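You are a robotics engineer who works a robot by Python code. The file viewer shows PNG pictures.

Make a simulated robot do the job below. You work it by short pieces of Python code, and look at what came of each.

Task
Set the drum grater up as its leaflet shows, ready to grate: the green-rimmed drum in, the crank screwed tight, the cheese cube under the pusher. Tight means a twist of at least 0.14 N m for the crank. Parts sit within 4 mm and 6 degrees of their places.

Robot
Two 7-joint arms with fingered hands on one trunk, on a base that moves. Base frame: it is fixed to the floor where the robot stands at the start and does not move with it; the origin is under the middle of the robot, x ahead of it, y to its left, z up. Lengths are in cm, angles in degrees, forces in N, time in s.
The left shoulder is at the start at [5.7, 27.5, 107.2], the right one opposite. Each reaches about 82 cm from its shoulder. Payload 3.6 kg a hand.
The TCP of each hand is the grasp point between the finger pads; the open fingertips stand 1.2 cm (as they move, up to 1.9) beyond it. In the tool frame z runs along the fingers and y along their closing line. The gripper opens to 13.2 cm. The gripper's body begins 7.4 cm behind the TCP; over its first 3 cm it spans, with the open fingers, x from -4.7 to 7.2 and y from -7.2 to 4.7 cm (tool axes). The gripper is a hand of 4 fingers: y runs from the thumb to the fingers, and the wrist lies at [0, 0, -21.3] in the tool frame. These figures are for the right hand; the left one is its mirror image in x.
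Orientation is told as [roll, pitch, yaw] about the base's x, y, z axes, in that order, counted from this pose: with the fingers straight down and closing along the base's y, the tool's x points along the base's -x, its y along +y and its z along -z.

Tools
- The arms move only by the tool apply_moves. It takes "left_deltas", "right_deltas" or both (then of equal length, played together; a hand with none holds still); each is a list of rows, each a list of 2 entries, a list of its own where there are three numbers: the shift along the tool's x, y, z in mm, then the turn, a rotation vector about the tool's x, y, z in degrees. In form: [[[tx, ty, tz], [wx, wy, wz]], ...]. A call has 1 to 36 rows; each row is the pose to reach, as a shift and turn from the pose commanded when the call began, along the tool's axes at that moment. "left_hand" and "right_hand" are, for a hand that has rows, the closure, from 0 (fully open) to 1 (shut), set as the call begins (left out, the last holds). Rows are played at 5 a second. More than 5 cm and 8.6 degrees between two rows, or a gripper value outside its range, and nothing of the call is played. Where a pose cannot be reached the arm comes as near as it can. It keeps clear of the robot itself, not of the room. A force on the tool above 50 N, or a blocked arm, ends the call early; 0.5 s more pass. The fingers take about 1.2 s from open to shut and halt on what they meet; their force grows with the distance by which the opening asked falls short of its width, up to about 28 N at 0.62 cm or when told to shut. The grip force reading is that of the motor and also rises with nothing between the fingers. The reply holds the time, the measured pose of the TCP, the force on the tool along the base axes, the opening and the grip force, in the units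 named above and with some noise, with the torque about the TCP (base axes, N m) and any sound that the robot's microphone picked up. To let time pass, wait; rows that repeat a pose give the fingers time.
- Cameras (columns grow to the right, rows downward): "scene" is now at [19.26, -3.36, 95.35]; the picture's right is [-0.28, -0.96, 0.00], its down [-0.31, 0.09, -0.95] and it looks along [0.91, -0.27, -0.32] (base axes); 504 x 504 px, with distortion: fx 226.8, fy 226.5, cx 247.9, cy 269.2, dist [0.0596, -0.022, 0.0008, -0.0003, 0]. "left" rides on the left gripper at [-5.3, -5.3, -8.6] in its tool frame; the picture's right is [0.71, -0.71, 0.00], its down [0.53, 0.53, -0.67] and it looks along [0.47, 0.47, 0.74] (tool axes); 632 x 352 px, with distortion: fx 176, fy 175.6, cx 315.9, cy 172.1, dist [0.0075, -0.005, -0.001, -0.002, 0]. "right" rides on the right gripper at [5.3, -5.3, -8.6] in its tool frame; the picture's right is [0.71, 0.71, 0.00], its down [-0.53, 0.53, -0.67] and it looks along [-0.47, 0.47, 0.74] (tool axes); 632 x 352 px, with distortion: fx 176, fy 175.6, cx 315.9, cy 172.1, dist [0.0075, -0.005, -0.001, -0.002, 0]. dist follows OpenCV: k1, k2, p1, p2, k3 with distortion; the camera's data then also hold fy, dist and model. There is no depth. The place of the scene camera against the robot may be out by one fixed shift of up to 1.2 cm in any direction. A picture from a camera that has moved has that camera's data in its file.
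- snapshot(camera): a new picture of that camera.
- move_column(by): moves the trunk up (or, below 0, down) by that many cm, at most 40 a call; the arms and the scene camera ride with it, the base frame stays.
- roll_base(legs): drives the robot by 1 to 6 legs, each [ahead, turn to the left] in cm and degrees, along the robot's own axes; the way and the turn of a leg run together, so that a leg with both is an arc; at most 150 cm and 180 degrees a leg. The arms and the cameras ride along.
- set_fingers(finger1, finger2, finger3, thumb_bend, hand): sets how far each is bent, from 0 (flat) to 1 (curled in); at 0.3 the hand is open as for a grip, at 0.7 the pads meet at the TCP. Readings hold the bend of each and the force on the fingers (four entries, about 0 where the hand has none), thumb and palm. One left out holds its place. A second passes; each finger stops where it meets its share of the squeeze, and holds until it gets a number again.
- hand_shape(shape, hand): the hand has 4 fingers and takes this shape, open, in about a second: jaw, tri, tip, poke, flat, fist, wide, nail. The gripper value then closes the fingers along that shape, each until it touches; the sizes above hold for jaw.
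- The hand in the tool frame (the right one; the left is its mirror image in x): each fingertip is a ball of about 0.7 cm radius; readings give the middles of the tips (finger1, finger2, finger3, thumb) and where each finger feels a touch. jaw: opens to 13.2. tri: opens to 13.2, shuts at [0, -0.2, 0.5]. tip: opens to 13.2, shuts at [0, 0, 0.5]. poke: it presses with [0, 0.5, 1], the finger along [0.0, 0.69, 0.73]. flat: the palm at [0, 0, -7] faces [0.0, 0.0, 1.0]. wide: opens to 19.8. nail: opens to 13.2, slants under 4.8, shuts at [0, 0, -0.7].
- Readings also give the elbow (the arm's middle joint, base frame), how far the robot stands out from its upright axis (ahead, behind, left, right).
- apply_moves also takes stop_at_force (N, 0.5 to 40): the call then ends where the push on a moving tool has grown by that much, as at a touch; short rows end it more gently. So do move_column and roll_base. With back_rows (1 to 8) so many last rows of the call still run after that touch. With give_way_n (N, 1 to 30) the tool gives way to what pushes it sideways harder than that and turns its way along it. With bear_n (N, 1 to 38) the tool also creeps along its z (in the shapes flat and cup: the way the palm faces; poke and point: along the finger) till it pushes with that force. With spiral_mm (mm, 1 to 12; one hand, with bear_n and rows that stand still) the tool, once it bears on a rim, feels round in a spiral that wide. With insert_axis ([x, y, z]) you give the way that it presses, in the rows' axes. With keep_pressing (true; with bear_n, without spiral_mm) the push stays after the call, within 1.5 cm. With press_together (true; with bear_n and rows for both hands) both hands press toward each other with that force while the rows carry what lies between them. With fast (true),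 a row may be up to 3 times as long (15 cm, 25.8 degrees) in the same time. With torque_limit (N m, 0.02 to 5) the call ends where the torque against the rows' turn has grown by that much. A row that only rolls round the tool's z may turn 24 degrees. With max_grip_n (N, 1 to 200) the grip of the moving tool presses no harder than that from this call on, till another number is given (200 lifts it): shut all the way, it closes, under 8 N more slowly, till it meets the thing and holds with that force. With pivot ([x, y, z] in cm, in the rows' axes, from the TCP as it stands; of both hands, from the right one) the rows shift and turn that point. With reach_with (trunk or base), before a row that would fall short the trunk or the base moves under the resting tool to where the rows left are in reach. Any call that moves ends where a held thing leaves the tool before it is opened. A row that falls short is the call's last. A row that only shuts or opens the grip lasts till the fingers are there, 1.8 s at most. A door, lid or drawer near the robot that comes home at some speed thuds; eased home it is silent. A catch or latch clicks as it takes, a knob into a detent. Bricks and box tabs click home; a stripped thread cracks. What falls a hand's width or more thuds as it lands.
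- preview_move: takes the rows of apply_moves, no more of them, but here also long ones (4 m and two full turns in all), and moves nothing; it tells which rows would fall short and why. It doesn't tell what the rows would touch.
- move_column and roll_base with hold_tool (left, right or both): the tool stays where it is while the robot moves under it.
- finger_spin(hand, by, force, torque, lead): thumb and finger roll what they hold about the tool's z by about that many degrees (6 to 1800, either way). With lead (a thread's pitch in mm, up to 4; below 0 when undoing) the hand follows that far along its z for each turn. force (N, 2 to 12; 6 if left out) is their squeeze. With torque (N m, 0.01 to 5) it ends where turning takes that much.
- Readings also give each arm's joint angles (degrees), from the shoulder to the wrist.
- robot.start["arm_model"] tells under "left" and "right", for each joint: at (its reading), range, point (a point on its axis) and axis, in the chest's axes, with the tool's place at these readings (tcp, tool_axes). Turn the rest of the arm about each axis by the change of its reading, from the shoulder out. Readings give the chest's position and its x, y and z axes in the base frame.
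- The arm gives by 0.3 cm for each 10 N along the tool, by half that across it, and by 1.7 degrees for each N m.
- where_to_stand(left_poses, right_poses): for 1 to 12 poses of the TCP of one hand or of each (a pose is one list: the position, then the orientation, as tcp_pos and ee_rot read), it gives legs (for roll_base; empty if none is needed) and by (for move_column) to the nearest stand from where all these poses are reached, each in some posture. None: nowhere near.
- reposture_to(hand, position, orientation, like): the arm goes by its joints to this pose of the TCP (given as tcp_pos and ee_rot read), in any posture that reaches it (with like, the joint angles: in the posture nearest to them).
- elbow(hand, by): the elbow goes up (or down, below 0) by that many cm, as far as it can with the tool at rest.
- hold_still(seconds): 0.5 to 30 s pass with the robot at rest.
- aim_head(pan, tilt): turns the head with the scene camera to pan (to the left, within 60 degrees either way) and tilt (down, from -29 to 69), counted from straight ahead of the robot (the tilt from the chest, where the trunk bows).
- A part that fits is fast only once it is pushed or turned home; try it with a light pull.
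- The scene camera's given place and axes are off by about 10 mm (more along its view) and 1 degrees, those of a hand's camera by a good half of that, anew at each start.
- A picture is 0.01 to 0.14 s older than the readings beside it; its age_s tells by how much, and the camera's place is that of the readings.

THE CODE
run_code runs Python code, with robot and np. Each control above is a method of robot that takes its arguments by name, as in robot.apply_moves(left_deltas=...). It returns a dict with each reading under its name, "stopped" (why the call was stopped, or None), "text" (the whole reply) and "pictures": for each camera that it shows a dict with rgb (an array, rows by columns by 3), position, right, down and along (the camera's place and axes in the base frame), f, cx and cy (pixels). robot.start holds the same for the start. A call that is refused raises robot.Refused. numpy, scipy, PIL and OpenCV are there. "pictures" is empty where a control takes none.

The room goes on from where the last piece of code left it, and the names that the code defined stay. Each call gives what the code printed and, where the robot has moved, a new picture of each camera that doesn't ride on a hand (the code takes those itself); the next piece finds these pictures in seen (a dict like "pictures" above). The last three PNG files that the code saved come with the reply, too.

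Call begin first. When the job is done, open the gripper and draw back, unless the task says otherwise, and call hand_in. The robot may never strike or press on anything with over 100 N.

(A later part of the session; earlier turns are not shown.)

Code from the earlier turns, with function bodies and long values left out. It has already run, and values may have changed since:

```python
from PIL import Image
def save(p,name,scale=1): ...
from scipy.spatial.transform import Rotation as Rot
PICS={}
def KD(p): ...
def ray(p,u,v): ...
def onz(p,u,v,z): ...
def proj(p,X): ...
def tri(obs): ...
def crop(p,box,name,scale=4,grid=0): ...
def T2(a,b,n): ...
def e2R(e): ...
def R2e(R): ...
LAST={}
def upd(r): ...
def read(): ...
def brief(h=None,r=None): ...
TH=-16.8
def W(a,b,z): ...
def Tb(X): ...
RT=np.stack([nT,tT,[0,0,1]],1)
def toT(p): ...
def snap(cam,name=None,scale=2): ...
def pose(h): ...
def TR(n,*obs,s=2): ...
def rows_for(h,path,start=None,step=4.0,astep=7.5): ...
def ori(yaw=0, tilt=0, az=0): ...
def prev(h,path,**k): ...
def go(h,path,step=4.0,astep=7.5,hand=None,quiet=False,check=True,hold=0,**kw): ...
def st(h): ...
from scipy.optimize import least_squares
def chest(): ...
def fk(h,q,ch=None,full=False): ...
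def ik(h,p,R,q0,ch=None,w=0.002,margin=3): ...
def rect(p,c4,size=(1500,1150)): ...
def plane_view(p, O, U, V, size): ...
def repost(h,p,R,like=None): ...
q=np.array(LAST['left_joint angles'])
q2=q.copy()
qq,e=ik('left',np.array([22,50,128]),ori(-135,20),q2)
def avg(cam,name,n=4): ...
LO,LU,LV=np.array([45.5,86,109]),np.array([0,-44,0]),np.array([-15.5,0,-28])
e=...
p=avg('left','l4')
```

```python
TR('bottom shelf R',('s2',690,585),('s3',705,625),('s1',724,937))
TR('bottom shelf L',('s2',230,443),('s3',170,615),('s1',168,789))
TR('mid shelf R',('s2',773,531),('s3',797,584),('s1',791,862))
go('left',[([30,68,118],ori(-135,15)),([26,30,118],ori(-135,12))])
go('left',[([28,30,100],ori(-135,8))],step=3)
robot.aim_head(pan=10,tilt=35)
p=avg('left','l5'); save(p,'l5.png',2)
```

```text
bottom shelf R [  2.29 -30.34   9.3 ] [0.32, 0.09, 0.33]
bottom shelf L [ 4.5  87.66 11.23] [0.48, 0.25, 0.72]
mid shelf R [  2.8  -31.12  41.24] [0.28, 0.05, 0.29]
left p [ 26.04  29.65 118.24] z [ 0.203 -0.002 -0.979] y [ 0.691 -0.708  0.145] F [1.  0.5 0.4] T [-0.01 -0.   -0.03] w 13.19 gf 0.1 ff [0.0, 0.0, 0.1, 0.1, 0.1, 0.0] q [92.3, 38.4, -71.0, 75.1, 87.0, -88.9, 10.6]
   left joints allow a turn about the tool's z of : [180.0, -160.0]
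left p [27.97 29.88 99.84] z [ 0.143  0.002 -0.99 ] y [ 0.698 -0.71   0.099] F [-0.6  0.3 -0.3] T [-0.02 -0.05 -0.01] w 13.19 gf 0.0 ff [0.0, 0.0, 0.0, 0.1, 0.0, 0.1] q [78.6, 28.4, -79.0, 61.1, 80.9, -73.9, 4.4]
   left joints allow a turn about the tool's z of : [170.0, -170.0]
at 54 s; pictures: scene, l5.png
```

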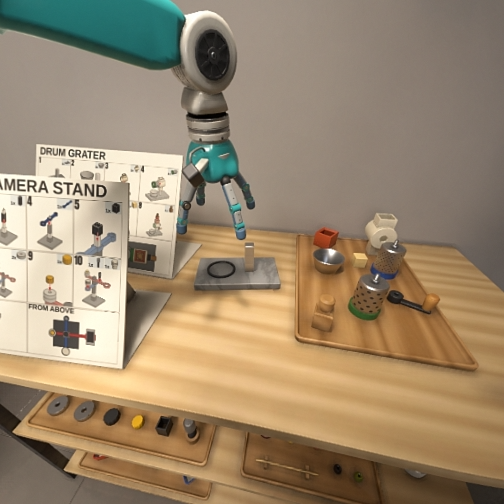

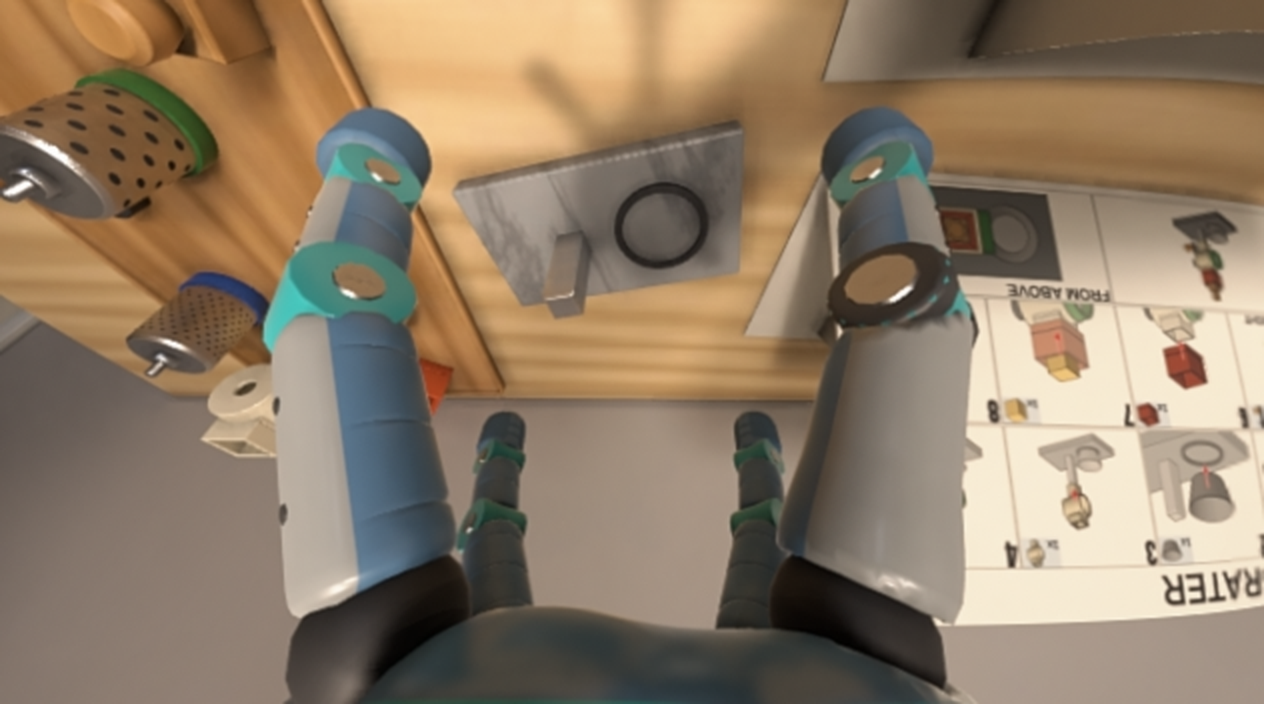

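```python
def mosaic(names,fn,box=(130,0,500,260),s=2,cols=2):
    ims=[Image.fromarray(PICS[n]['rgb'].astype(np.uint8)).crop(box) for n in names]
    w,h=ims[0].size; rows=(len(ims)+cols-1)//cols
    M=Image.new('RGB',(w*s*cols,h*s*rows))
    for i,im in enumerate(ims): M.paste(im.resize((w*s,h*s),Image.BICUBIC),((i%cols)*w*s,(i//cols)*h*s))
    M.save(fn)
go('left',[([31,26,98],ori(-90,6))],quiet=True); avg('left','l6')
go('left',[([33,26,98],ori(-45,6))],quiet=True); avg('left','l7')
go('left',[([33,28,98],ori(0,8))],quiet=True); avg('left','l8')
go('left',[([31,28,99],ori(-135,6))],quiet=True)
go('left',[([31,30,99],ori(-200,6))],quiet=True); avg('left','l9')
go('left',[([33,29,99],ori(-260,8))]); avg('left','l10')
for n in ('l6','l7','l8'): save(PICS[n],n+'.png',2)
```

```text
left hand would fall short: row 3, 4, 5, 6 (row 3: the arm is stretched; short by 0.4 cm and 4.0 degrees; the last pose is in reach with the trunk moved by -10.0 cm; with reach_with the robot looks for a place from which the rows are in reach)
left fingertips at the last pose, as now bent (base frame): [[92.1, -6.1, 98.0], [95.1, 3.8, 98.0], [85.2, 6.8, 96.9], [82.2, -3.1, 96.9]]
Traceback (most recent call last):
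  File "code15", line 9, in <module>
    go('left',[([33,26,98],ori(-45,6))],quiet=True); avg('left','l7')
    ~~^^^^^^^^^^^^^^^^^^^^^^^^^^^^^^^^^^^^^^^^^^^^^
  File "code7", line 9, in go
    print(t); raise Exception('short')
              ^^^^^^^^^^^^^^^^^^^^^^^^
Exception: short
at 56 s; pictures: scene
```

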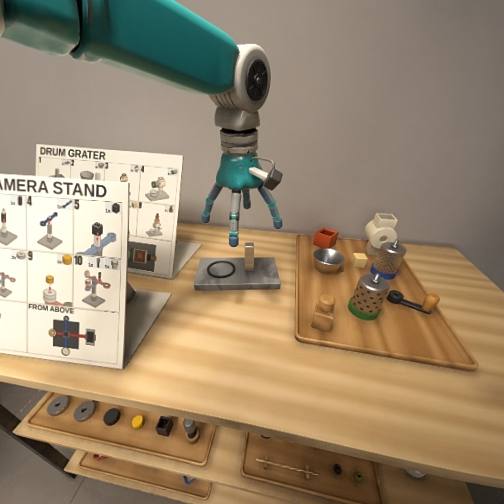

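```python
go('left',[([33,26,98],ori(-45,16))],quiet=True); avg('left','l7')
go('left',[([33,28,98],ori(10,16))],quiet=True); avg('left','l8')
go('left',[([31,28,99],ori(-135,12))],quiet=True)
go('left',[([31,30,99],ori(-200,12))],quiet=True); avg('left','l9')
go('left',[([33,29,99],ori(-260,14))]); avg('left','l10')
mosaic(['l5','l6'],'m1.png',box=(0,0,632,260),cols=1)
mosaic(['l7','l8'],'m2.png',box=(0,0,632,260),cols=1)
mosaic(['l9','l10'],'m3.png',box=(0,0,632,260),cols=1)
```

```text
left p [32.86 29.1  98.99] z [ 0.243  0.001 -0.97 ] y [-0.956 -0.17  -0.24 ] F [ 0.2 -0.1 -0.2] T [ 0.    0.   -0.01] w 13.19 gf 0.0 ff [0.0, 0.1, 0.0, 0.1, 0.0, 0.0] q [81.7, 21.5, -84.4, 46.2, 83.6, -65.9, -126.9]
   left joints allow a turn about the tool's z of : [40.0, -300.0]
at 69 s; pictures: scene, m1.png, m2.png, m3.png
```

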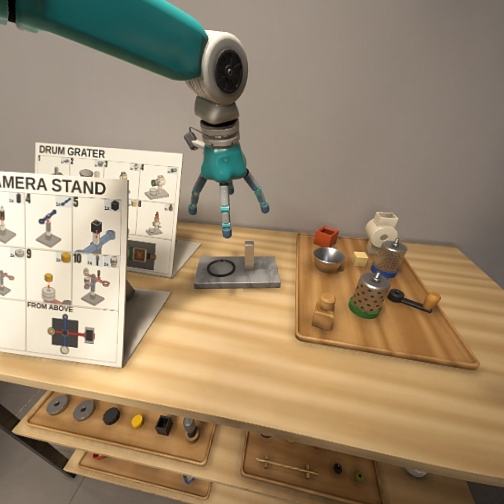

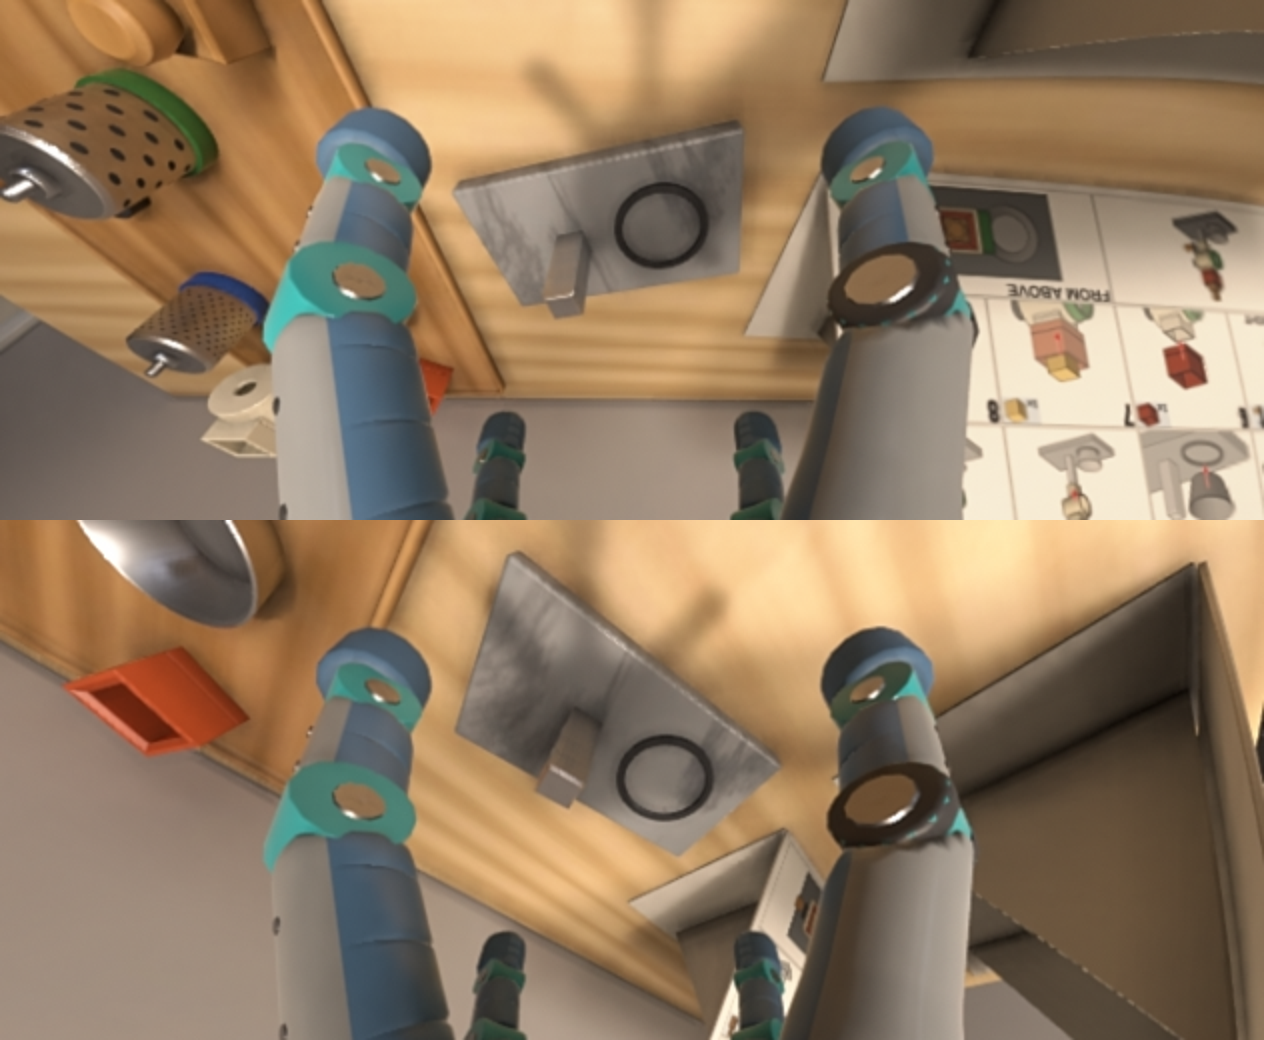

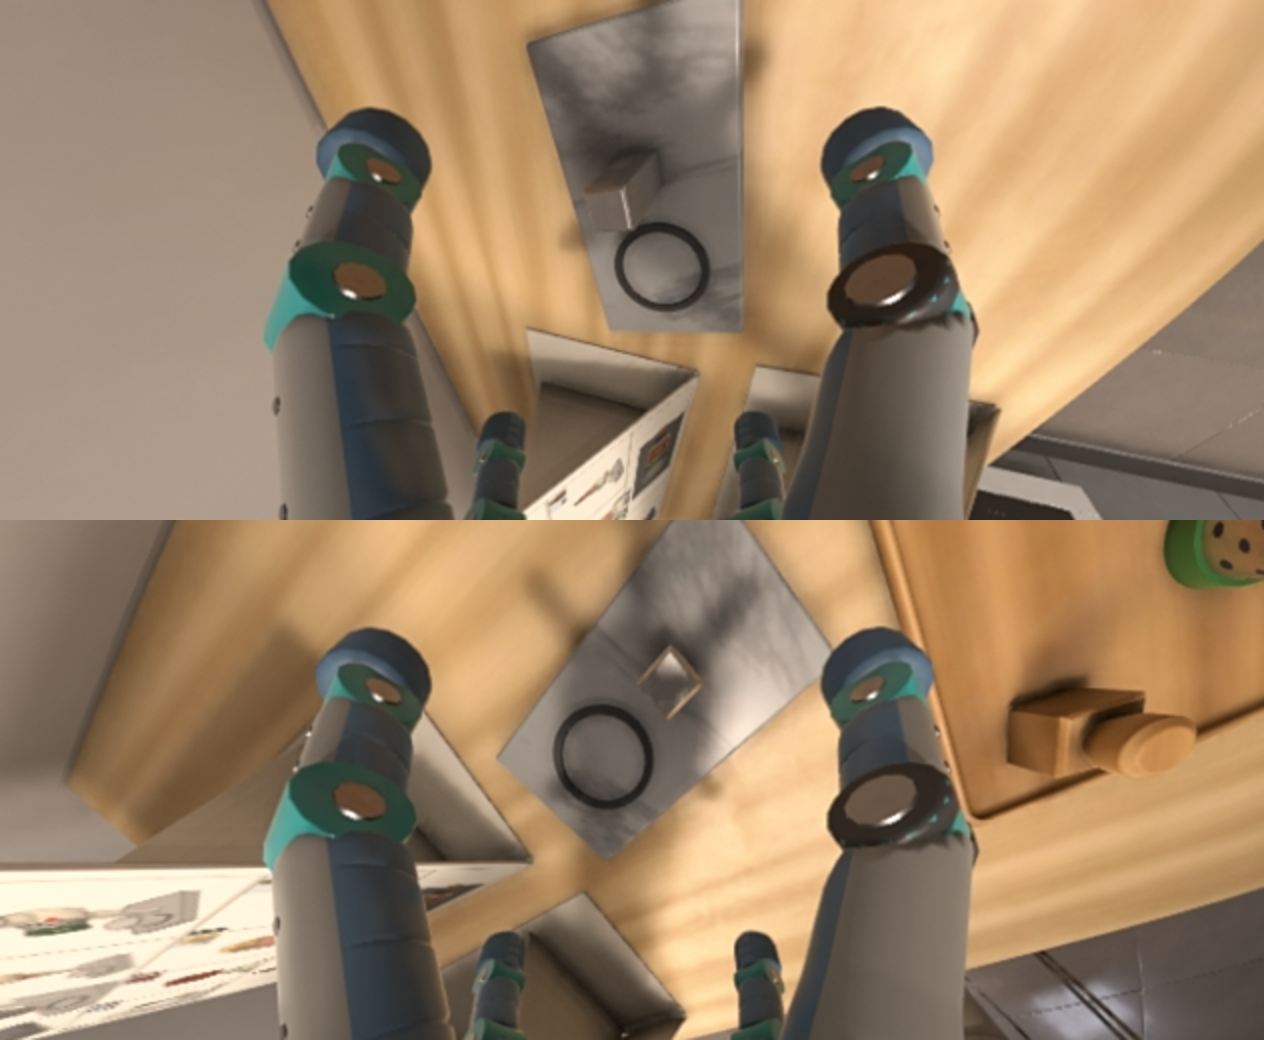

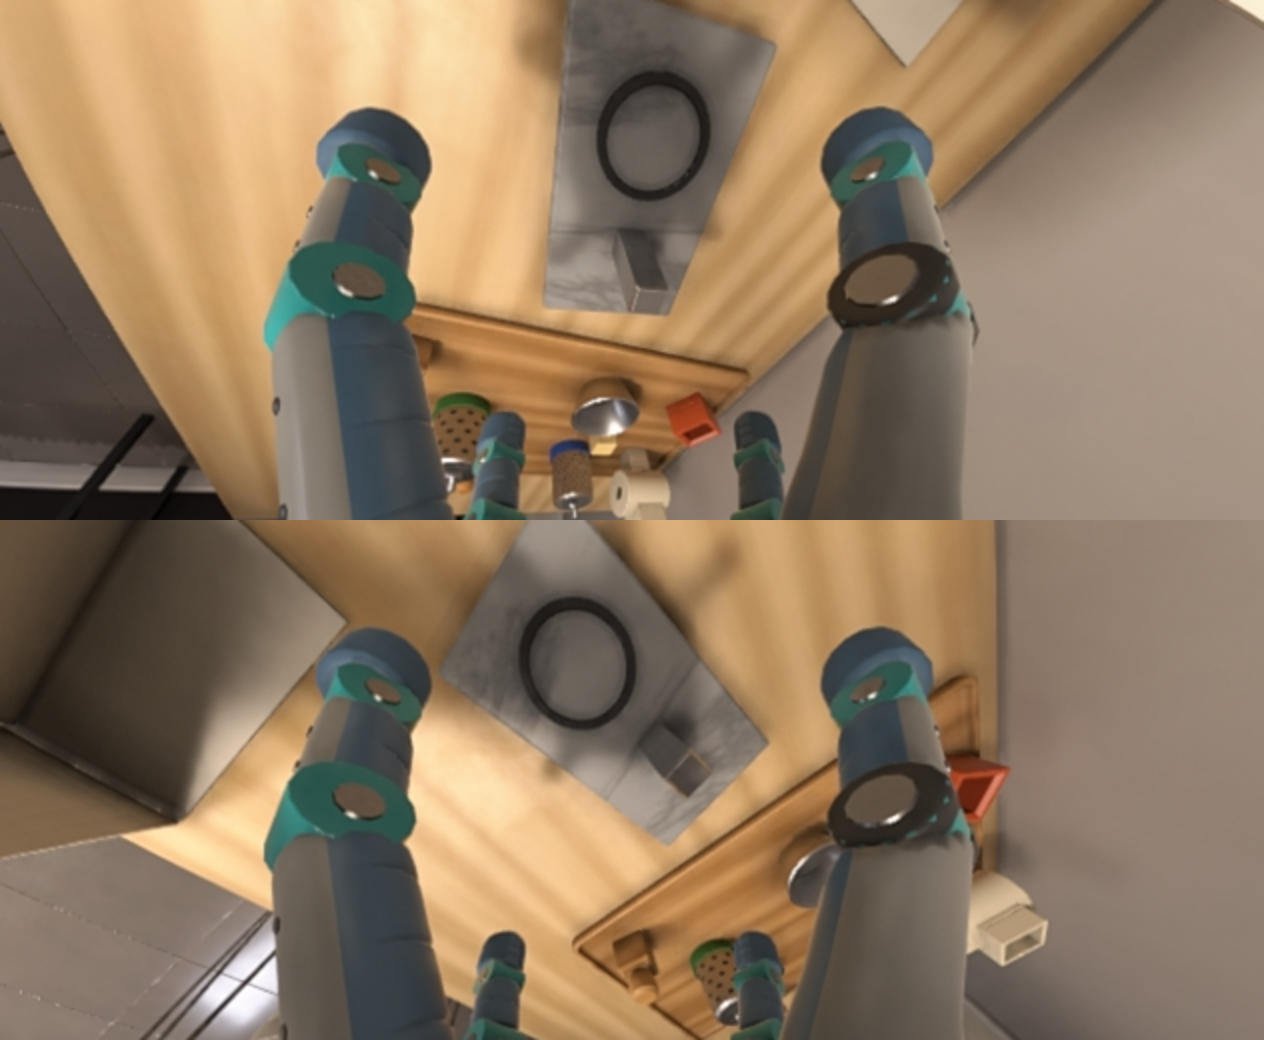

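```python
CAL={'l':np.zeros(6),'r':np.zeros(6),'s':np.zeros(6)}
def cal(name_or_p,c=None,kind=None):
    p=PICS[name_or_p] if isinstance(name_or_p,str) else name_or_p
    if c is None: c=CAL[kind or name_or_p[0]]
    A=np.stack([p['right'],p['down'],p['along']],1)
    q=dict(p); q['position']=p['position']+A@c[:3]; B=A@Rot.from_rotvec(np.radians(c[3:6])).as_matrix()
    q['right'],q['down'],q['along']=B.T; return q
def n2(u,v,s=2): return ((u+.5)/s-.5,(v+.5)/s-.5)
OBS={'l5':dict(FL=(741,127),FR=(453,189),BR=(524,306),BL=(739,272),dgF=(745,335),ohF=(823,81)),
'l6':dict(FR=(512,36),BR=(456,211),BL=(678,335),FL=(778,245),dgF=(628,382)),
'l7':dict(BR=(527,45),BL=(611,330),FL=(741,332),dgF=(526,328),ohF=(756,365)),
'l8':dict(BL=(497,238),FL=(608,339),ohF=(584,372)),
'l9':dict(BL=(776,45),FR=(544,307),BR=(668,315),dgF=(906,67)),
'l10':dict(FL=(441,147),FR=(668,325),BR=(769,222),ohF=(347,102))}
def bundle(OBS,kinds,verbose=True):
    names=sorted({k for o in OBS.values() for k in o})
    X0=[tri([(cal(n),*n2(*o[k])) for n,o in OBS.items() if k in o])[0] for k in names]
    def f(x,det=False):
        C=dict(CAL); 
        for i,k in enumerate(kinds): C[k]=x[6*i:6*i+6]
        X=dict(zip(names,x[6*len(kinds):].reshape(-1,3))); r=[]; D={}
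        for n,o in OBS.items():
            e=proj(cal(n,C[n[0]]),[X[k] for k in o])-np.array([n2(*o[k]) for k in o]); r+=list(e.ravel()); D[n]=dict(zip(o,np.linalg.norm(e,axis=1).round(1).tolist()))
        for k in kinds: r+=list(C[k]/np.array([1,1,1,1,1,1.])*(0.5 if k=='s' else 1))
        return (C,X,D) if det else np.array(r)
    s=least_squares(f,np.r_[np.concatenate([CAL[k] for k in kinds]),np.ravel(X0)],loss='soft_l1')
    C,X,D=f(s.x,True); cov=np.linalg.inv(s.jac.T@s.jac)
    if verbose:
        for i,k in enumerate(kinds): print(k,C[k].round(2),'+-',(np.sqrt(np.diag(cov))[6*i:6*i+6]*.5).round(2))
        for k in X: print(k,X[k].round(2))
        print(D)
    return C,X
C,X=bundle(OBS,['l']); CAL.update(C)
for a,b in (('FL','FR'),('BL','BR'),('FL','BL'),('FR','BR')):
    d=X[b]-X[a]; print(a,b,np.linalg.norm(d).round(2),np.degrees(np.arctan2(d[1],d[0])).round(1))
def top(n,a0,a1,b0,b1,z,ppc=30):
    return plane_view(cal(n),[a1,b1,z],[0,b0-b1,0],[a0-a1,0,0],(int((b1-b0)*ppc),int((a1-a0)*ppc)))
zs=np.mean([X[k][2] for k in ('FL','FR','BL','BR')])
Image.fromarray(np.vstack([np.hstack([top(n,24,44,14,42,zs,18) for n in g]) for g in (('l5','l6','l7'),('l8','l9','l10'))])).save('m.png')
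```

```text
l [ 0.03  0.01  0.01  0.32  0.44 -0.88] +- [0.14 0.21 0.24 0.22 0.32 0.36]
BL [39.8  39.93 80.9 ]
BR [44.43 18.94 81.03]
FL [27.96 37.36 80.54]
FR [32.45 16.39 81.18]
dgF [50.52 43.54 79.24]
ohF [25.49 42.16 79.49]
{'l5': {'FL': 0.9, 'FR': 1.2, 'BR': 0.3, 'BL': 0.3, 'dgF': 0.5, 'ohF': 0.2}, 'l6': {'FR': 0.5, 'BR': 0.4, 'BL': 0.7, 'FL': 0.7, 'dgF': 0.3}, 'l7': {'BR': 0.3, 'BL': 0.6, 'FL': 1.7, 'dgF': 0.1, 'ohF': 0.3}, 'l8': {'BL': 0.5, 'FL': 0.7, 'ohF': 0.6}, 'l9': {'BL': 0.2, 'FR': 0.8, 'BR': 0.5, 'dgF': 0.3}, 'l10': {'FL': 1.1, 'FR': 0.8, 'BR': 0.4, 'ohF': 0.4}}
FL FR 21.46 -77.9
BL BR 21.5 -77.5
FL BL 12.12 12.2
FR BR 12.26 12.0
at 69 s; pictures: m.png
```

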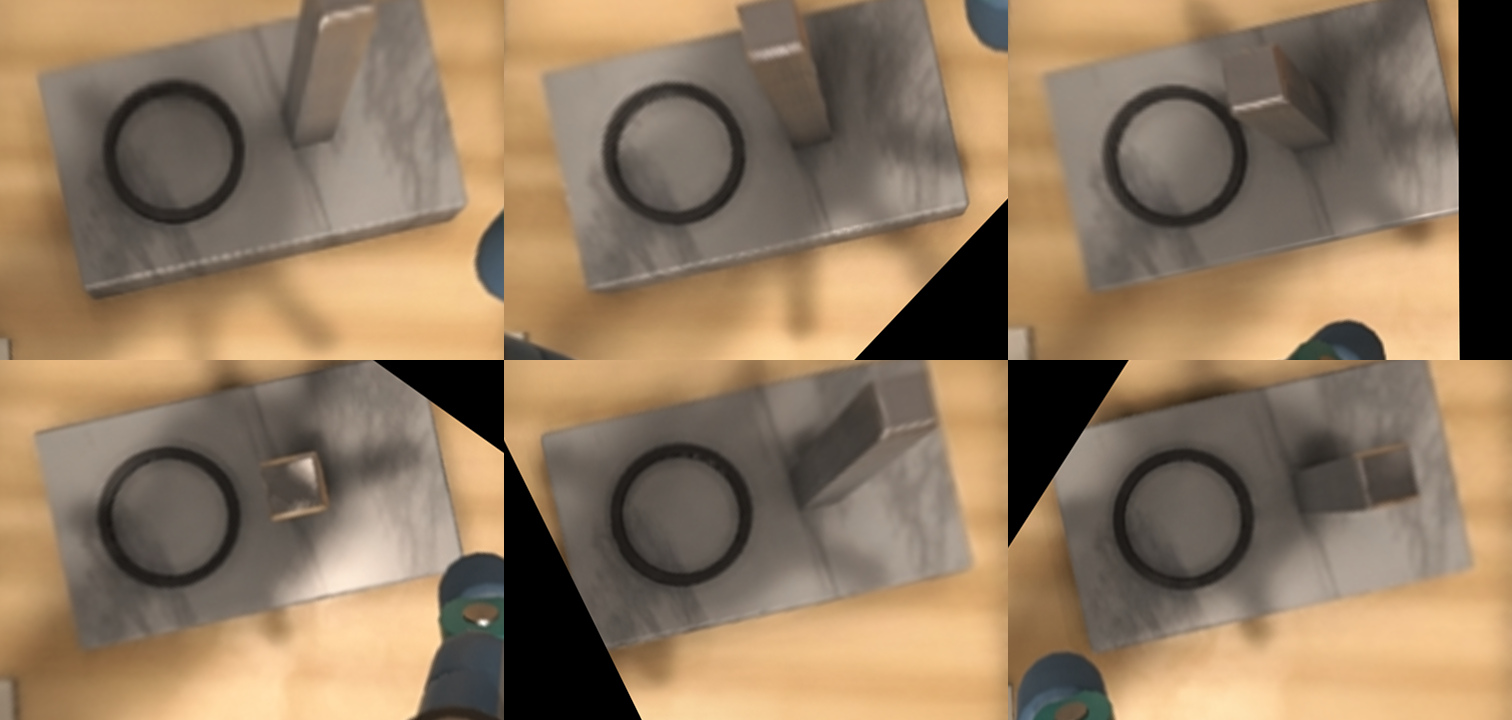

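```python
for n,uv in dict(l8=(670,162),l10=(690,254),l7=(607,211),l5=(565,305),l6=(559,267)).items(): OBS[n]['post']=uv
OBS['l5'].update(gs=(5,193),bs=(150,374),trBL=(505,391))
OBS['l9'].update(trBL=(750,374))
OBS['l10'].update(trFL=(572,424),trBL=(977,154))
OBS['l8'].update(trFL=(975,301))
OBS['s3']=dict(FL=(257,197),FR=(482,173),BL=(253,115),BR=(460,96),dgF=(246,74),ohF=(207,230),post=(377,33),gs=(720,88))
OBS['s4']=dict(FL=(301,585),FR=(482,562),BL=(311,530),BR=(467,513),dgF=(315,499),ohF=(253,610),post=(411,491),gs=(653,527),bs=(683,461))
OBS['s5']=dict(FL=(632,683),FR=(863,761),BL=(653,630),BR=(846,684),dgF=(656,599),ohF=(584,685),post=(788,636))
C,X=bundle(OBS,['l','s']); CAL.update(C)
def TR(n,*obs,s=2):
    X,e=tri([(cal(k),*n2(u,v,s)) for k,u,v in obs]); print(n,X.round(2),e); return X
TR('housing top',('l10',1024,942-520),('s4',662,417),('l5',240,440))
TR('hopper top',('l6',117,707-520),('s4',562,454),('l9',701,430))
TR('bowl rim c',('s4',568,501),('l9',605,416),('s3',605,69))
TR('pusher top',('s4',568,584),('l8',1157,747-520),('s3',592,180))
TR('cheese top',('s4',625,495),('s3',685,64))
TR('hub top',('s4',689,560),('s3',753,165))
for u,v in ((0,446),(500,457),(1000,467)): print(onz(cal('s3'),u/2,v/2,79.2).round(1))
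for u,v in ((170,615),(705,625)): print(onz(cal('s3'),u/2,v/2,10).round(1))
for u,v in ((385,664),(590,665)): print(onz(cal('s3'),u/2,v/2,12).round(1))
for u,v in ((790,468),(260,459)): print(onz(cal('s4'),u/2,v/2,79.2).round(1))
```

```text
l [ 0.15  0.12 -0.04 -0.2  -0.19 -0.05] +- [0.06 0.15 0.15 0.15 0.15 0.12]
s [ 0.68 -0.    0.99 -0.29  0.79 -0.47] +- [0.15 0.18 0.1  0.14 0.14 0.06]
BL [39.59 39.45 82.08]
BR [43.73 19.04 82.12]
FL [28.14 37.13 81.91]
FR [32.16 16.72 82.14]
bs [42.98 -9.59 90.93]
dgF [49.98 42.73 80.55]
gs [27.5  -1.26 90.75]
ohF [25.8  41.93 80.51]
post [36.56 25.12 89.63]
trBL [61.74 11.59 80.82]
trFL [16.49 11.82 79.94]
{'l5': {'FL': 1.9, 'FR': 1.7, 'BR': 0.4, 'BL': 0.3, 'dgF': 0.7, 'ohF': 0.2, 'post': 0.7, 'gs': 0.6, 'bs': 0.1, 'trBL': 1.0}, 'l6': {'FR': 0.9, 'BR': 0.6, 'BL': 1.2, 'FL': 1.7, 'dgF': 0.4, 'post': 0.9}, 'l7': {'BR': 0.9, 'BL': 0.4, 'FL': 1.2, 'dgF': 0.3, 'ohF': 0.3, 'post': 0.8}, 'l8': {'BL': 0.4, 'FL': 0.6, 'ohF': 0.7, 'post': 0.4, 'trFL': 0.5}, 'l9': {'BL': 0.3, 'FR': 0.7, 'BR': 0.4, 'dgF': 0.2, 'trBL': 0.7}, 'l10': {'FL': 2.1, 'FR': 0.4, 'BR': 0.7, 'ohF': 0.3, 'post': 0.3, 'trFL': 0.8, 'trBL': 0.8}, 's3': {'FL': 0.5, 'FR': 0.7, 'BL': 0.8, 'BR': 0.3, 'dgF': 0.3, 'ohF': 0.4, 'post': 0.7, 'gs': 0.7}, 's4': {'FL': 0.8, 'FR': 1.0, 'BL': 0.8, 'BR': 0.5, 'dgF': 0.4, 'ohF': 0.7, 'post': 0.4, 'gs': 0.2, 'bs': 0.2}, 's5': {'FL': 0.5, 'FR': 0.6, 'BL': 1.0, 'BR': 1.0, 'dgF': 1.0, 'ohF': 0.5, 'post': 0.3}}
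housing top [53.62 -9.86 92.41] [0.29, 0.43, 0.65]
hopper top [56.63  3.58 85.33] [0.73, 0.37, 0.44]
bowl rim c [42.4   4.83 85.01] [0.05, 0.08, 0.07]
pusher top [21.97  8.01 87.78] [0.03, 0.06, 0.04]
cheese top [46.51 -4.17 83.71] [0.03, 0.03]
hub top [32.09 -8.7  82.93] [0.1, 0.1]
[ 3.2 53.4 79.2]
[ 2.8 14.9 79.2]
[  2.  -24.4  79.2]
[ 4.1 84.7 10. ]
[  1.9 -32.2  10. ]
[-6.8 37.4 12. ]
[-7.1 -5.6 12. ]
[ 64.4 -39.4  79.2]
[66.4 57.7 79.2]
at 69 s; pictures: none, as the robot has not moved
```

```python
go('left',[([28,28,112],ori(-180,12)),([15,40,128],ori(-135,12))])
def base(): 
    x,y,hd=LAST['robot x, y, heading']; return np.r_[Tb([x,y,0])[:2],hd-TH].round(2)
def drive(legs,**k):
    r=upd(robot.roll_base(legs=legs,**k)); print('base',base(),r['stopped'],r['stands out']); return r
robot.aim_head(pan=0,tilt=69)
drive([[-7,0],[0,90]])
snap('scene','s7')
```

```text
left p [ 14.87  39.82 127.78] z [ 0.209 -0.    -0.978] y [ 0.698 -0.7    0.15 ] F [0. 0. 1.] T [-0.   -0.02  0.  ] w 13.19 gf 0.0 ff [0.0, 0.0, 0.0, 0.0, 0.0, 0.0] q [98.6, 66.8, -68.0, 105.0, 101.8, -94.8, 16.7]
   left joints allow a turn about the tool's z of : [190.0, -160.0]
base [-31.66  16.32  87.  ] None [51.9, 25.1, 53.7, 52.8]
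at 80 s; pictures: scene, s7.png
```

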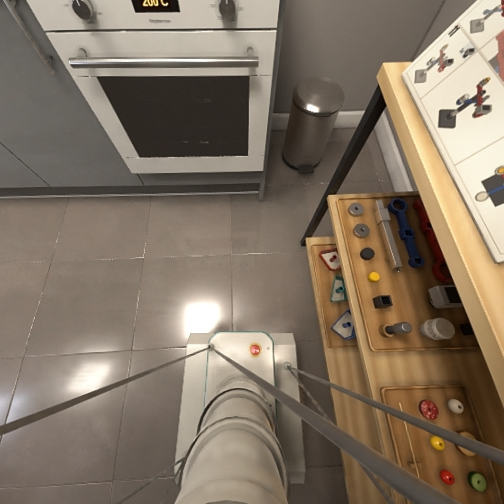

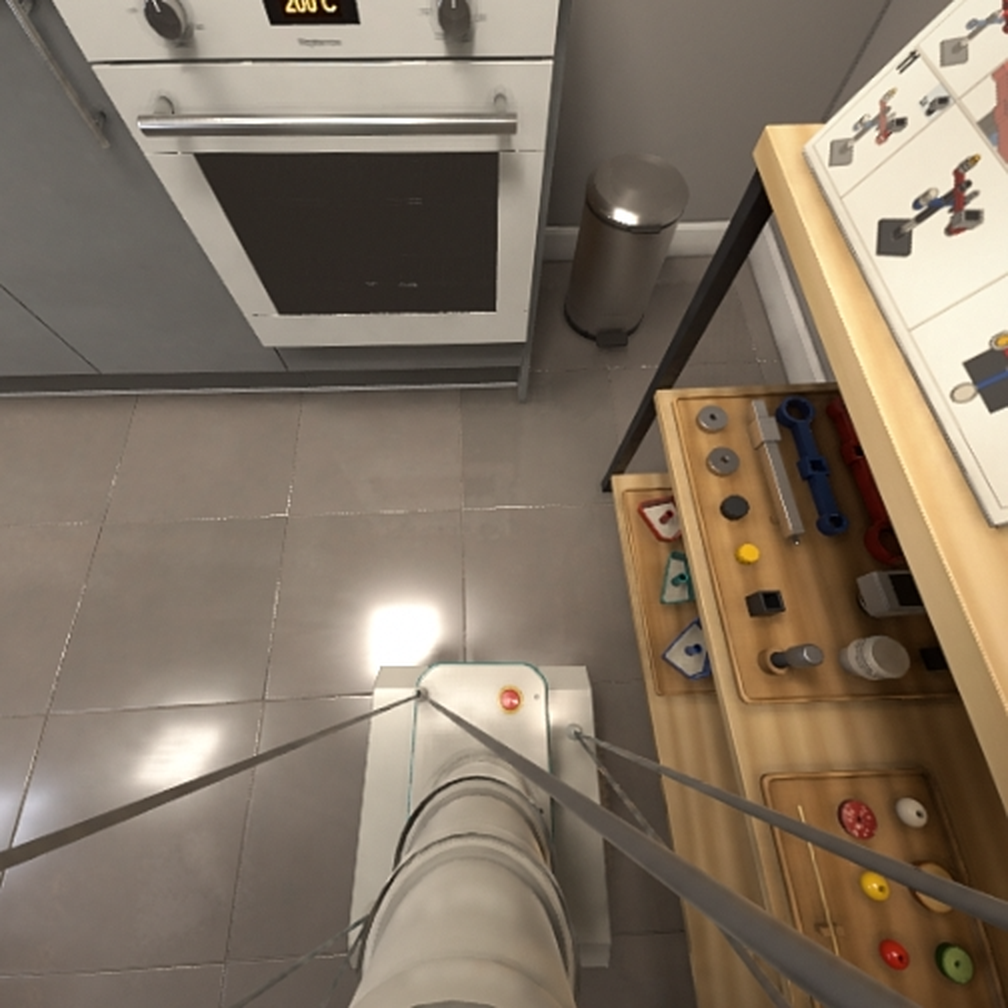

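```python
print(LAST['text'])
for u,v in ((615,490),(685,850)): print(onz(cal('s7'),u/2,v/2,10).round(1))
for u,v in ((586,667),(611,965)): print(onz(cal('s7'),u/2,v/2,12).round(1))
```

```text
time: 79.6
left_tcp_pos: [16.99, 60.67, 128.04]
left_ee_rot: [8.6, 8.6, -63.6]
left_ft_force: [-0.6, -0.3, -0.5]
left_wrist_torque: [-0.01, 0.0, 0.04]
left_grip_width: 13.19
left_finger_force: 0.1
left_shape: jaw
left_bend: [0.3, 0.3, 0.3, 0.3]
left_finger forces: [0.0, 0.1, 0.0, 0.0, 0.1, 0.0]
left_fingertips: [[-7.2, 0.03, 0.44], [0.02, 7.24, 0.55], [7.27, 0.07, 0.44], [0.03, -7.28, 0.46]]
left_joint angles: [98.7, 66.9, -67.9, 104.9, 101.8, -95.1, 16.3]
left_elbow: [-11.78, 49.83, 142.35]
right_tcp_pos: [59.8, 41.75, 128.66]
right_ee_rot: [0.2, -0.1, 70.2]
right_ft_force: [-0.2, -1.6, 0.1]
right_wrist_torque: [0.05, -0.01, 0.0]
right_grip_width: 13.16
right_finger_force: 0.1
right_shape: jaw
right_bend: [0.3, 0.3, 0.3, 0.3]
right_finger forces: [0.1, 0.1, 0.1, 0.0, 0.1, 0.0]
right_fingertips: [[7.2, -0.04, 0.48], [-0.01, 7.16, 0.43], [-7.17, -0.01, 0.5], [0.02, -7.33, 0.47]]
right_joint angles: [86.3, 57.4, -46.7, 100.4, 104.3, -115.2, -23.9]
right_elbow: [76.28, 22.64, 137.08]
trunk travel left (down, up): [-57.0, 10.5]
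robot x, y, heading: [23.9, 9.83, 70.2]
stands out: [51.9, 25.1, 53.7, 52.8]
chest position: [24.11, 9.65, 129.29]
chest axes: [[0.3368, 0.9416, -0.001], [-0.9416, 0.3368, 0.001], [0.0013, 0.0006, 1.0]]
head pan, tilt: [0.0, 68.7]
[ 3.5 81.1 10. ]
[ 5.3  6.1 10. ]
[-9.3 38.9 12. ]
[-11.2  -8.7  12. ]
at 80 s; pictures: none, as the robot has not moved
```

```python
t0=LAST['time']; drive([[-15,0]]); print(LAST['time']-t0)
drive([[-15,0]]); print(LAST['time']-t0)
snap('scene','s7')
```

```text
base [-32.64   0.93  87.2 ] None [52.5, 25.3, 53.8, 52.6]
2.0
base [-33.35 -14.22  86.9 ] None [52.0, 25.0, 53.8, 52.6]
3.700000000000003
at 83 s; pictures: scene, s7.png
```

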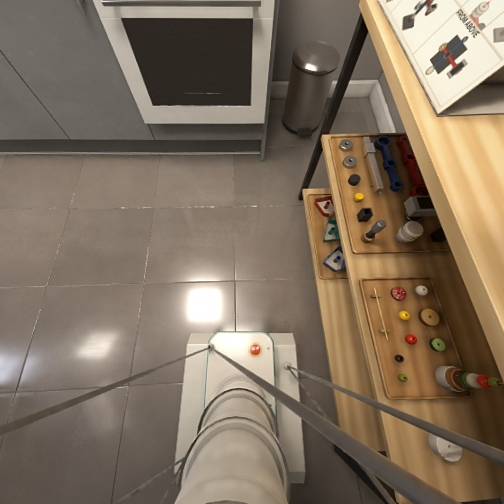

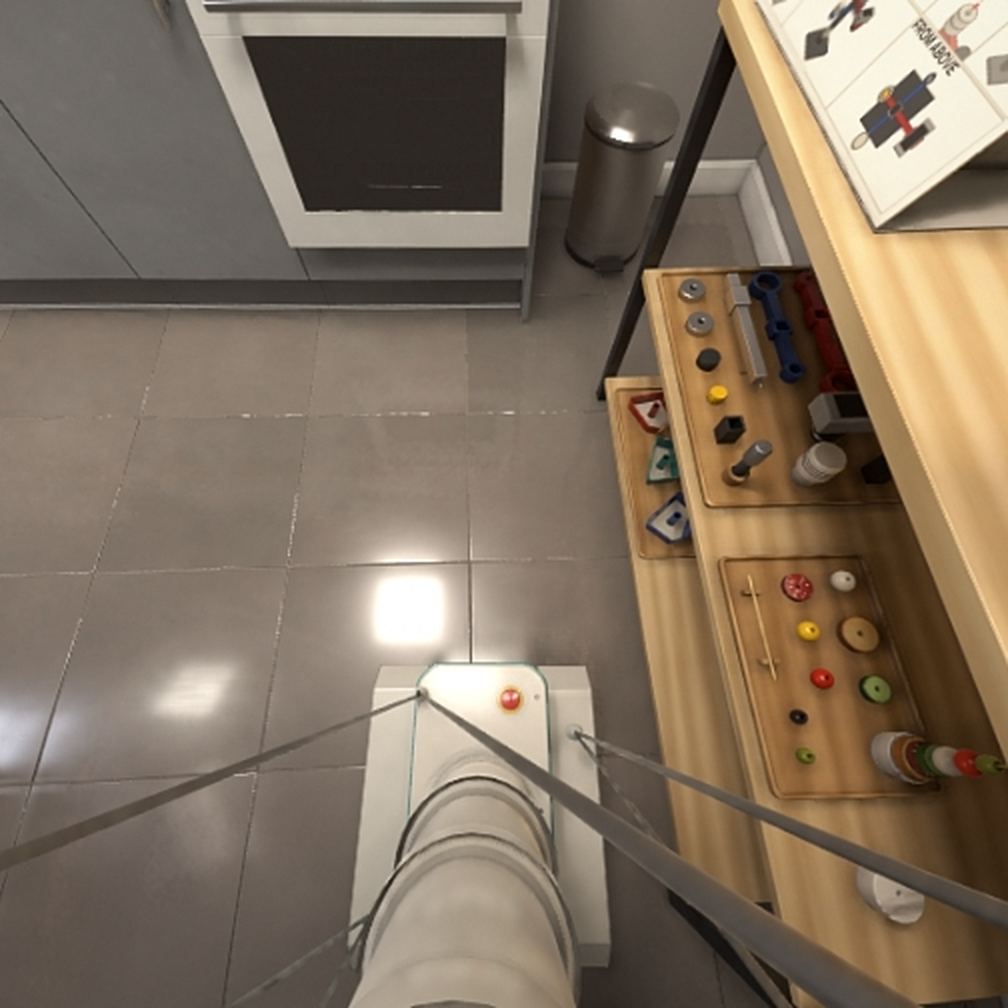

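```python
drive([[0,-18]])
drive([[10,0]])
drive([[9,9]])
snap('scene','s7')
```

```text
base [-34.5  -14.28  68.8 ] None [52.1, 25.2, 53.8, 52.6]
base [-30.1  -5.   68.6] None [52.4, 26.0, 53.8, 52.6]
base [-27.78   4.2   77.7 ] None [52.1, 25.7, 53.8, 52.6]
at 89 s; pictures: scene, s7.png
```

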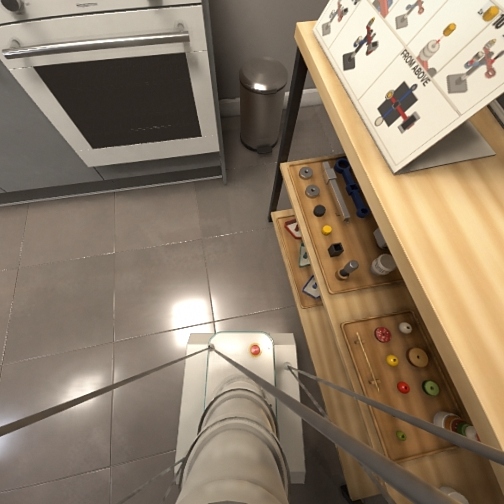

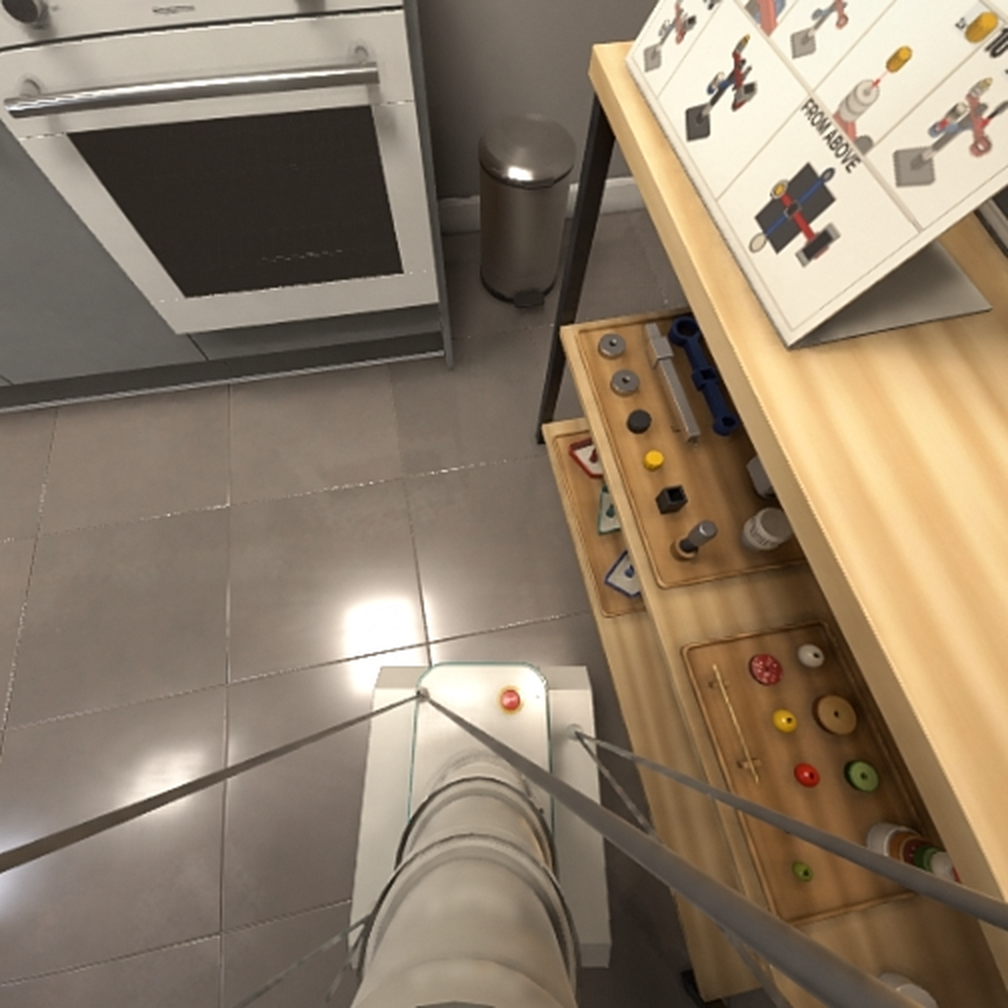

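```python
def mark(n,pts,fn=None,s=2,box=None,lines=()):
    from PIL import ImageDraw
    p=cal(n); im=Image.fromarray(p['rgb'].astype(np.uint8)); box=box or (0,0,im.width,im.height); im=im.crop(box)
    im=im.resize((im.width*s,im.height*s),Image.BICUBIC); d=ImageDraw.Draw(im)
    f=lambda P:((proj(p,P)-box[:2]+.5)*s-.5)
    for k,P in (pts.items() if isinstance(pts,dict) else enumerate(pts)):
        if (np.array(P)-p['position'])@p['along']<1: continue
        u,v=f(P)[0]; d.line([u-4,v,u+4,v],fill=(255,0,255)); d.line([u,v-4,u,v+4],fill=(255,0,255))
        if isinstance(k,str): d.text((u+5,v+3),k,fill=(255,0,255))
    for L in lines: d.line([tuple(x) for x in f(L)],fill=(0,255,255))
    if fn: im.save(fn)
    return im
upd(robot.aim_head(pan=-60,tilt=35)); snap('scene','s8',0); mark('s8',X,'m.png')
st('right'); print(chest())
```

```text
right p [  3.7   40.75 128.38] z [-0.001 -0.003 -1.   ] y [-0.977  0.213  0.   ] F [-0.3 -0.8  0.3] T [ 0.03 -0.02  0.01] w 13.17 gf 0.1 ff [0.0, 0.0, 0.0, 0.1, 0.1, 0.0] q [86.3, 57.2, -46.8, 100.2, 104.1, -115.2, -24.1]
(array([-27.67263924,   4.21455038, 129.24      ]), array([[ 2.13649589e-01, -9.76948163e-01,  7.98273345e-04],
       [ 9.76948163e-01,  2.13649589e-01,  3.58367963e-03],
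       [-3.60000000e-03,  0.00000000e+00,  1.00000000e+00]]))
at 90 s; pictures: scene, m.png
```

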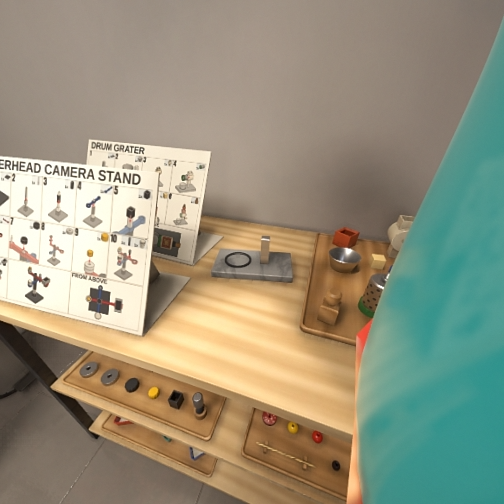

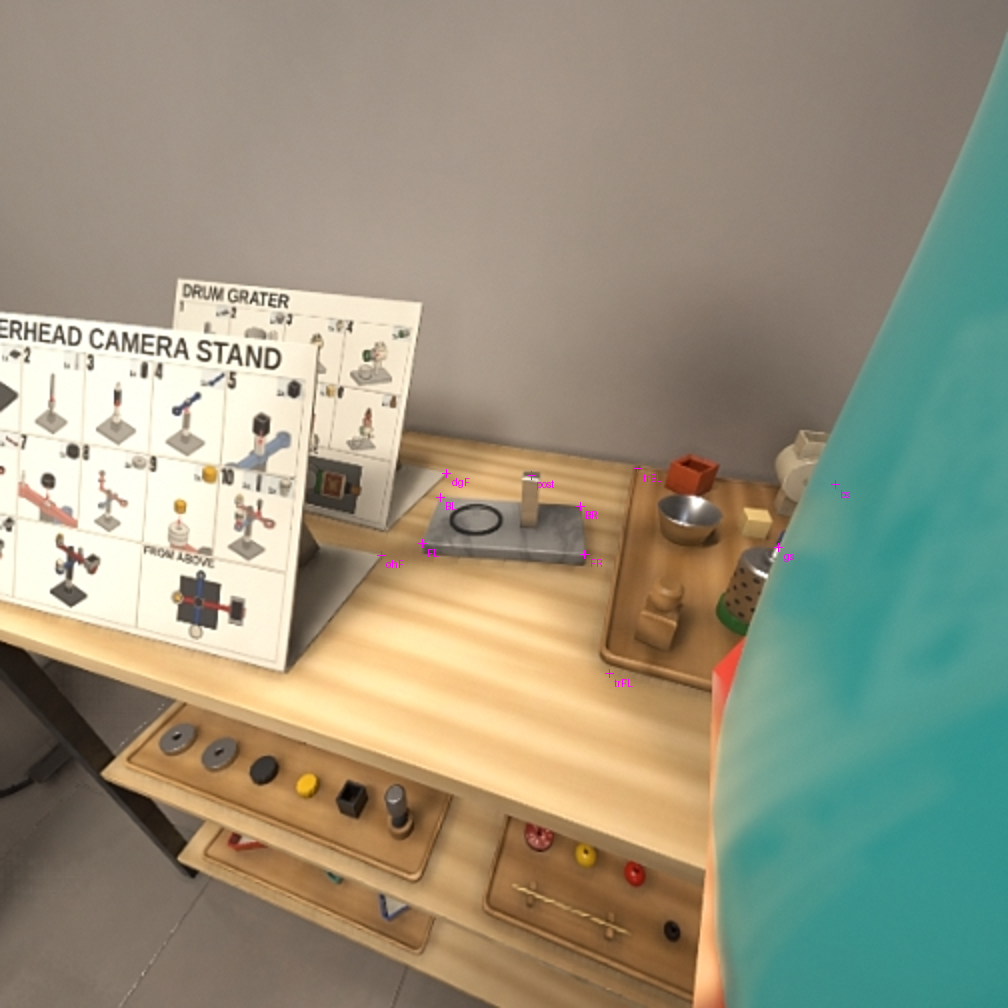

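```python
go('right',[([25,18,124],ori(40,0))])
r=upd(robot.move_column(by=-12)); st('right'); print(chest(), LAST['right_elbow'])
go('right',[([33,25,101],ori(0,0))]); avg('right','r1')
go('right',[([33,27,100],ori(-60,0))]); avg('right','r2')
mosaic(['r1','r2'],'m1.png',box=(0,0,632,260),cols=1)
```

```text
right p [ 24.91  18.34 124.15] z [-0.002  0.003 -1.   ] y [-0.647  0.763  0.003] F [-1.1  0.1 -0.2] T [ 0.02 -0.03  0.01] w 13.17 gf 0.1 ff [0.0, 0.0, 0.0, 0.0, 0.0, 0.0] q [74.8, 125.7, -62.0, 125.1, 118.1, -92.1, -32.4]
   right joints allow a turn about the tool's z of : [210.0, -140.0]
right p [ 25.04  17.99 112.18] z [-0.002  0.005 -1.   ] y [-0.641  0.767  0.005] F [ 0.2 -0.2  0.5] T [0.   0.   0.03] w 13.17 gf 0.1 ff [0.1, 0.1, 0.1, 0.1, 0.0, 0.0] q [57.4, 131.8, -49.0, 125.2, 123.1, -85.2, -37.0]
(array([-27.82636114,   4.48151401, 117.35      ]), array([[ 0.21361166, -0.97694816,  0.00457111],
       [ 0.9767278 ,  0.21364959,  0.02049597],
       [-0.021     ,  0.        ,  0.9998    ]])) [69.24, -32.66, 134.4]
right p [ 33.09  24.95 101.09] z [ 0.002 -0.005 -1.   ] y [ 0.002  1.    -0.005] F [-0.7  0.2 -0.4] T [ 0.02 -0.    0.01] w 13.17 gf 0.0 ff [0.0, 0.0, 0.1, 0.0, 0.0, 0.0] q [44.8, 111.4, -53.0, 107.5, 107.1, -76.6, -1.0]
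   right joints allow a turn about the tool's z of : [170.0, -170.0]
right p [32.92 27.03 99.83] z [ 0.  0. -1.] y [0.864 0.503 0.   ] F [-0.1  0.4 -0.8] T [-0.   -0.03 -0.06] w 13.17 gf 0.0 ff [0.0, 0.0, 0.0, 0.0, 0.0, 0.0] q [44.4, 106.8, -51.3, 105.4, 104.3, -77.8, 60.8]
   right joints allow a turn about the tool's z of : [110.0, -230.0]
at 99 s; pictures: scene, m1.png
```

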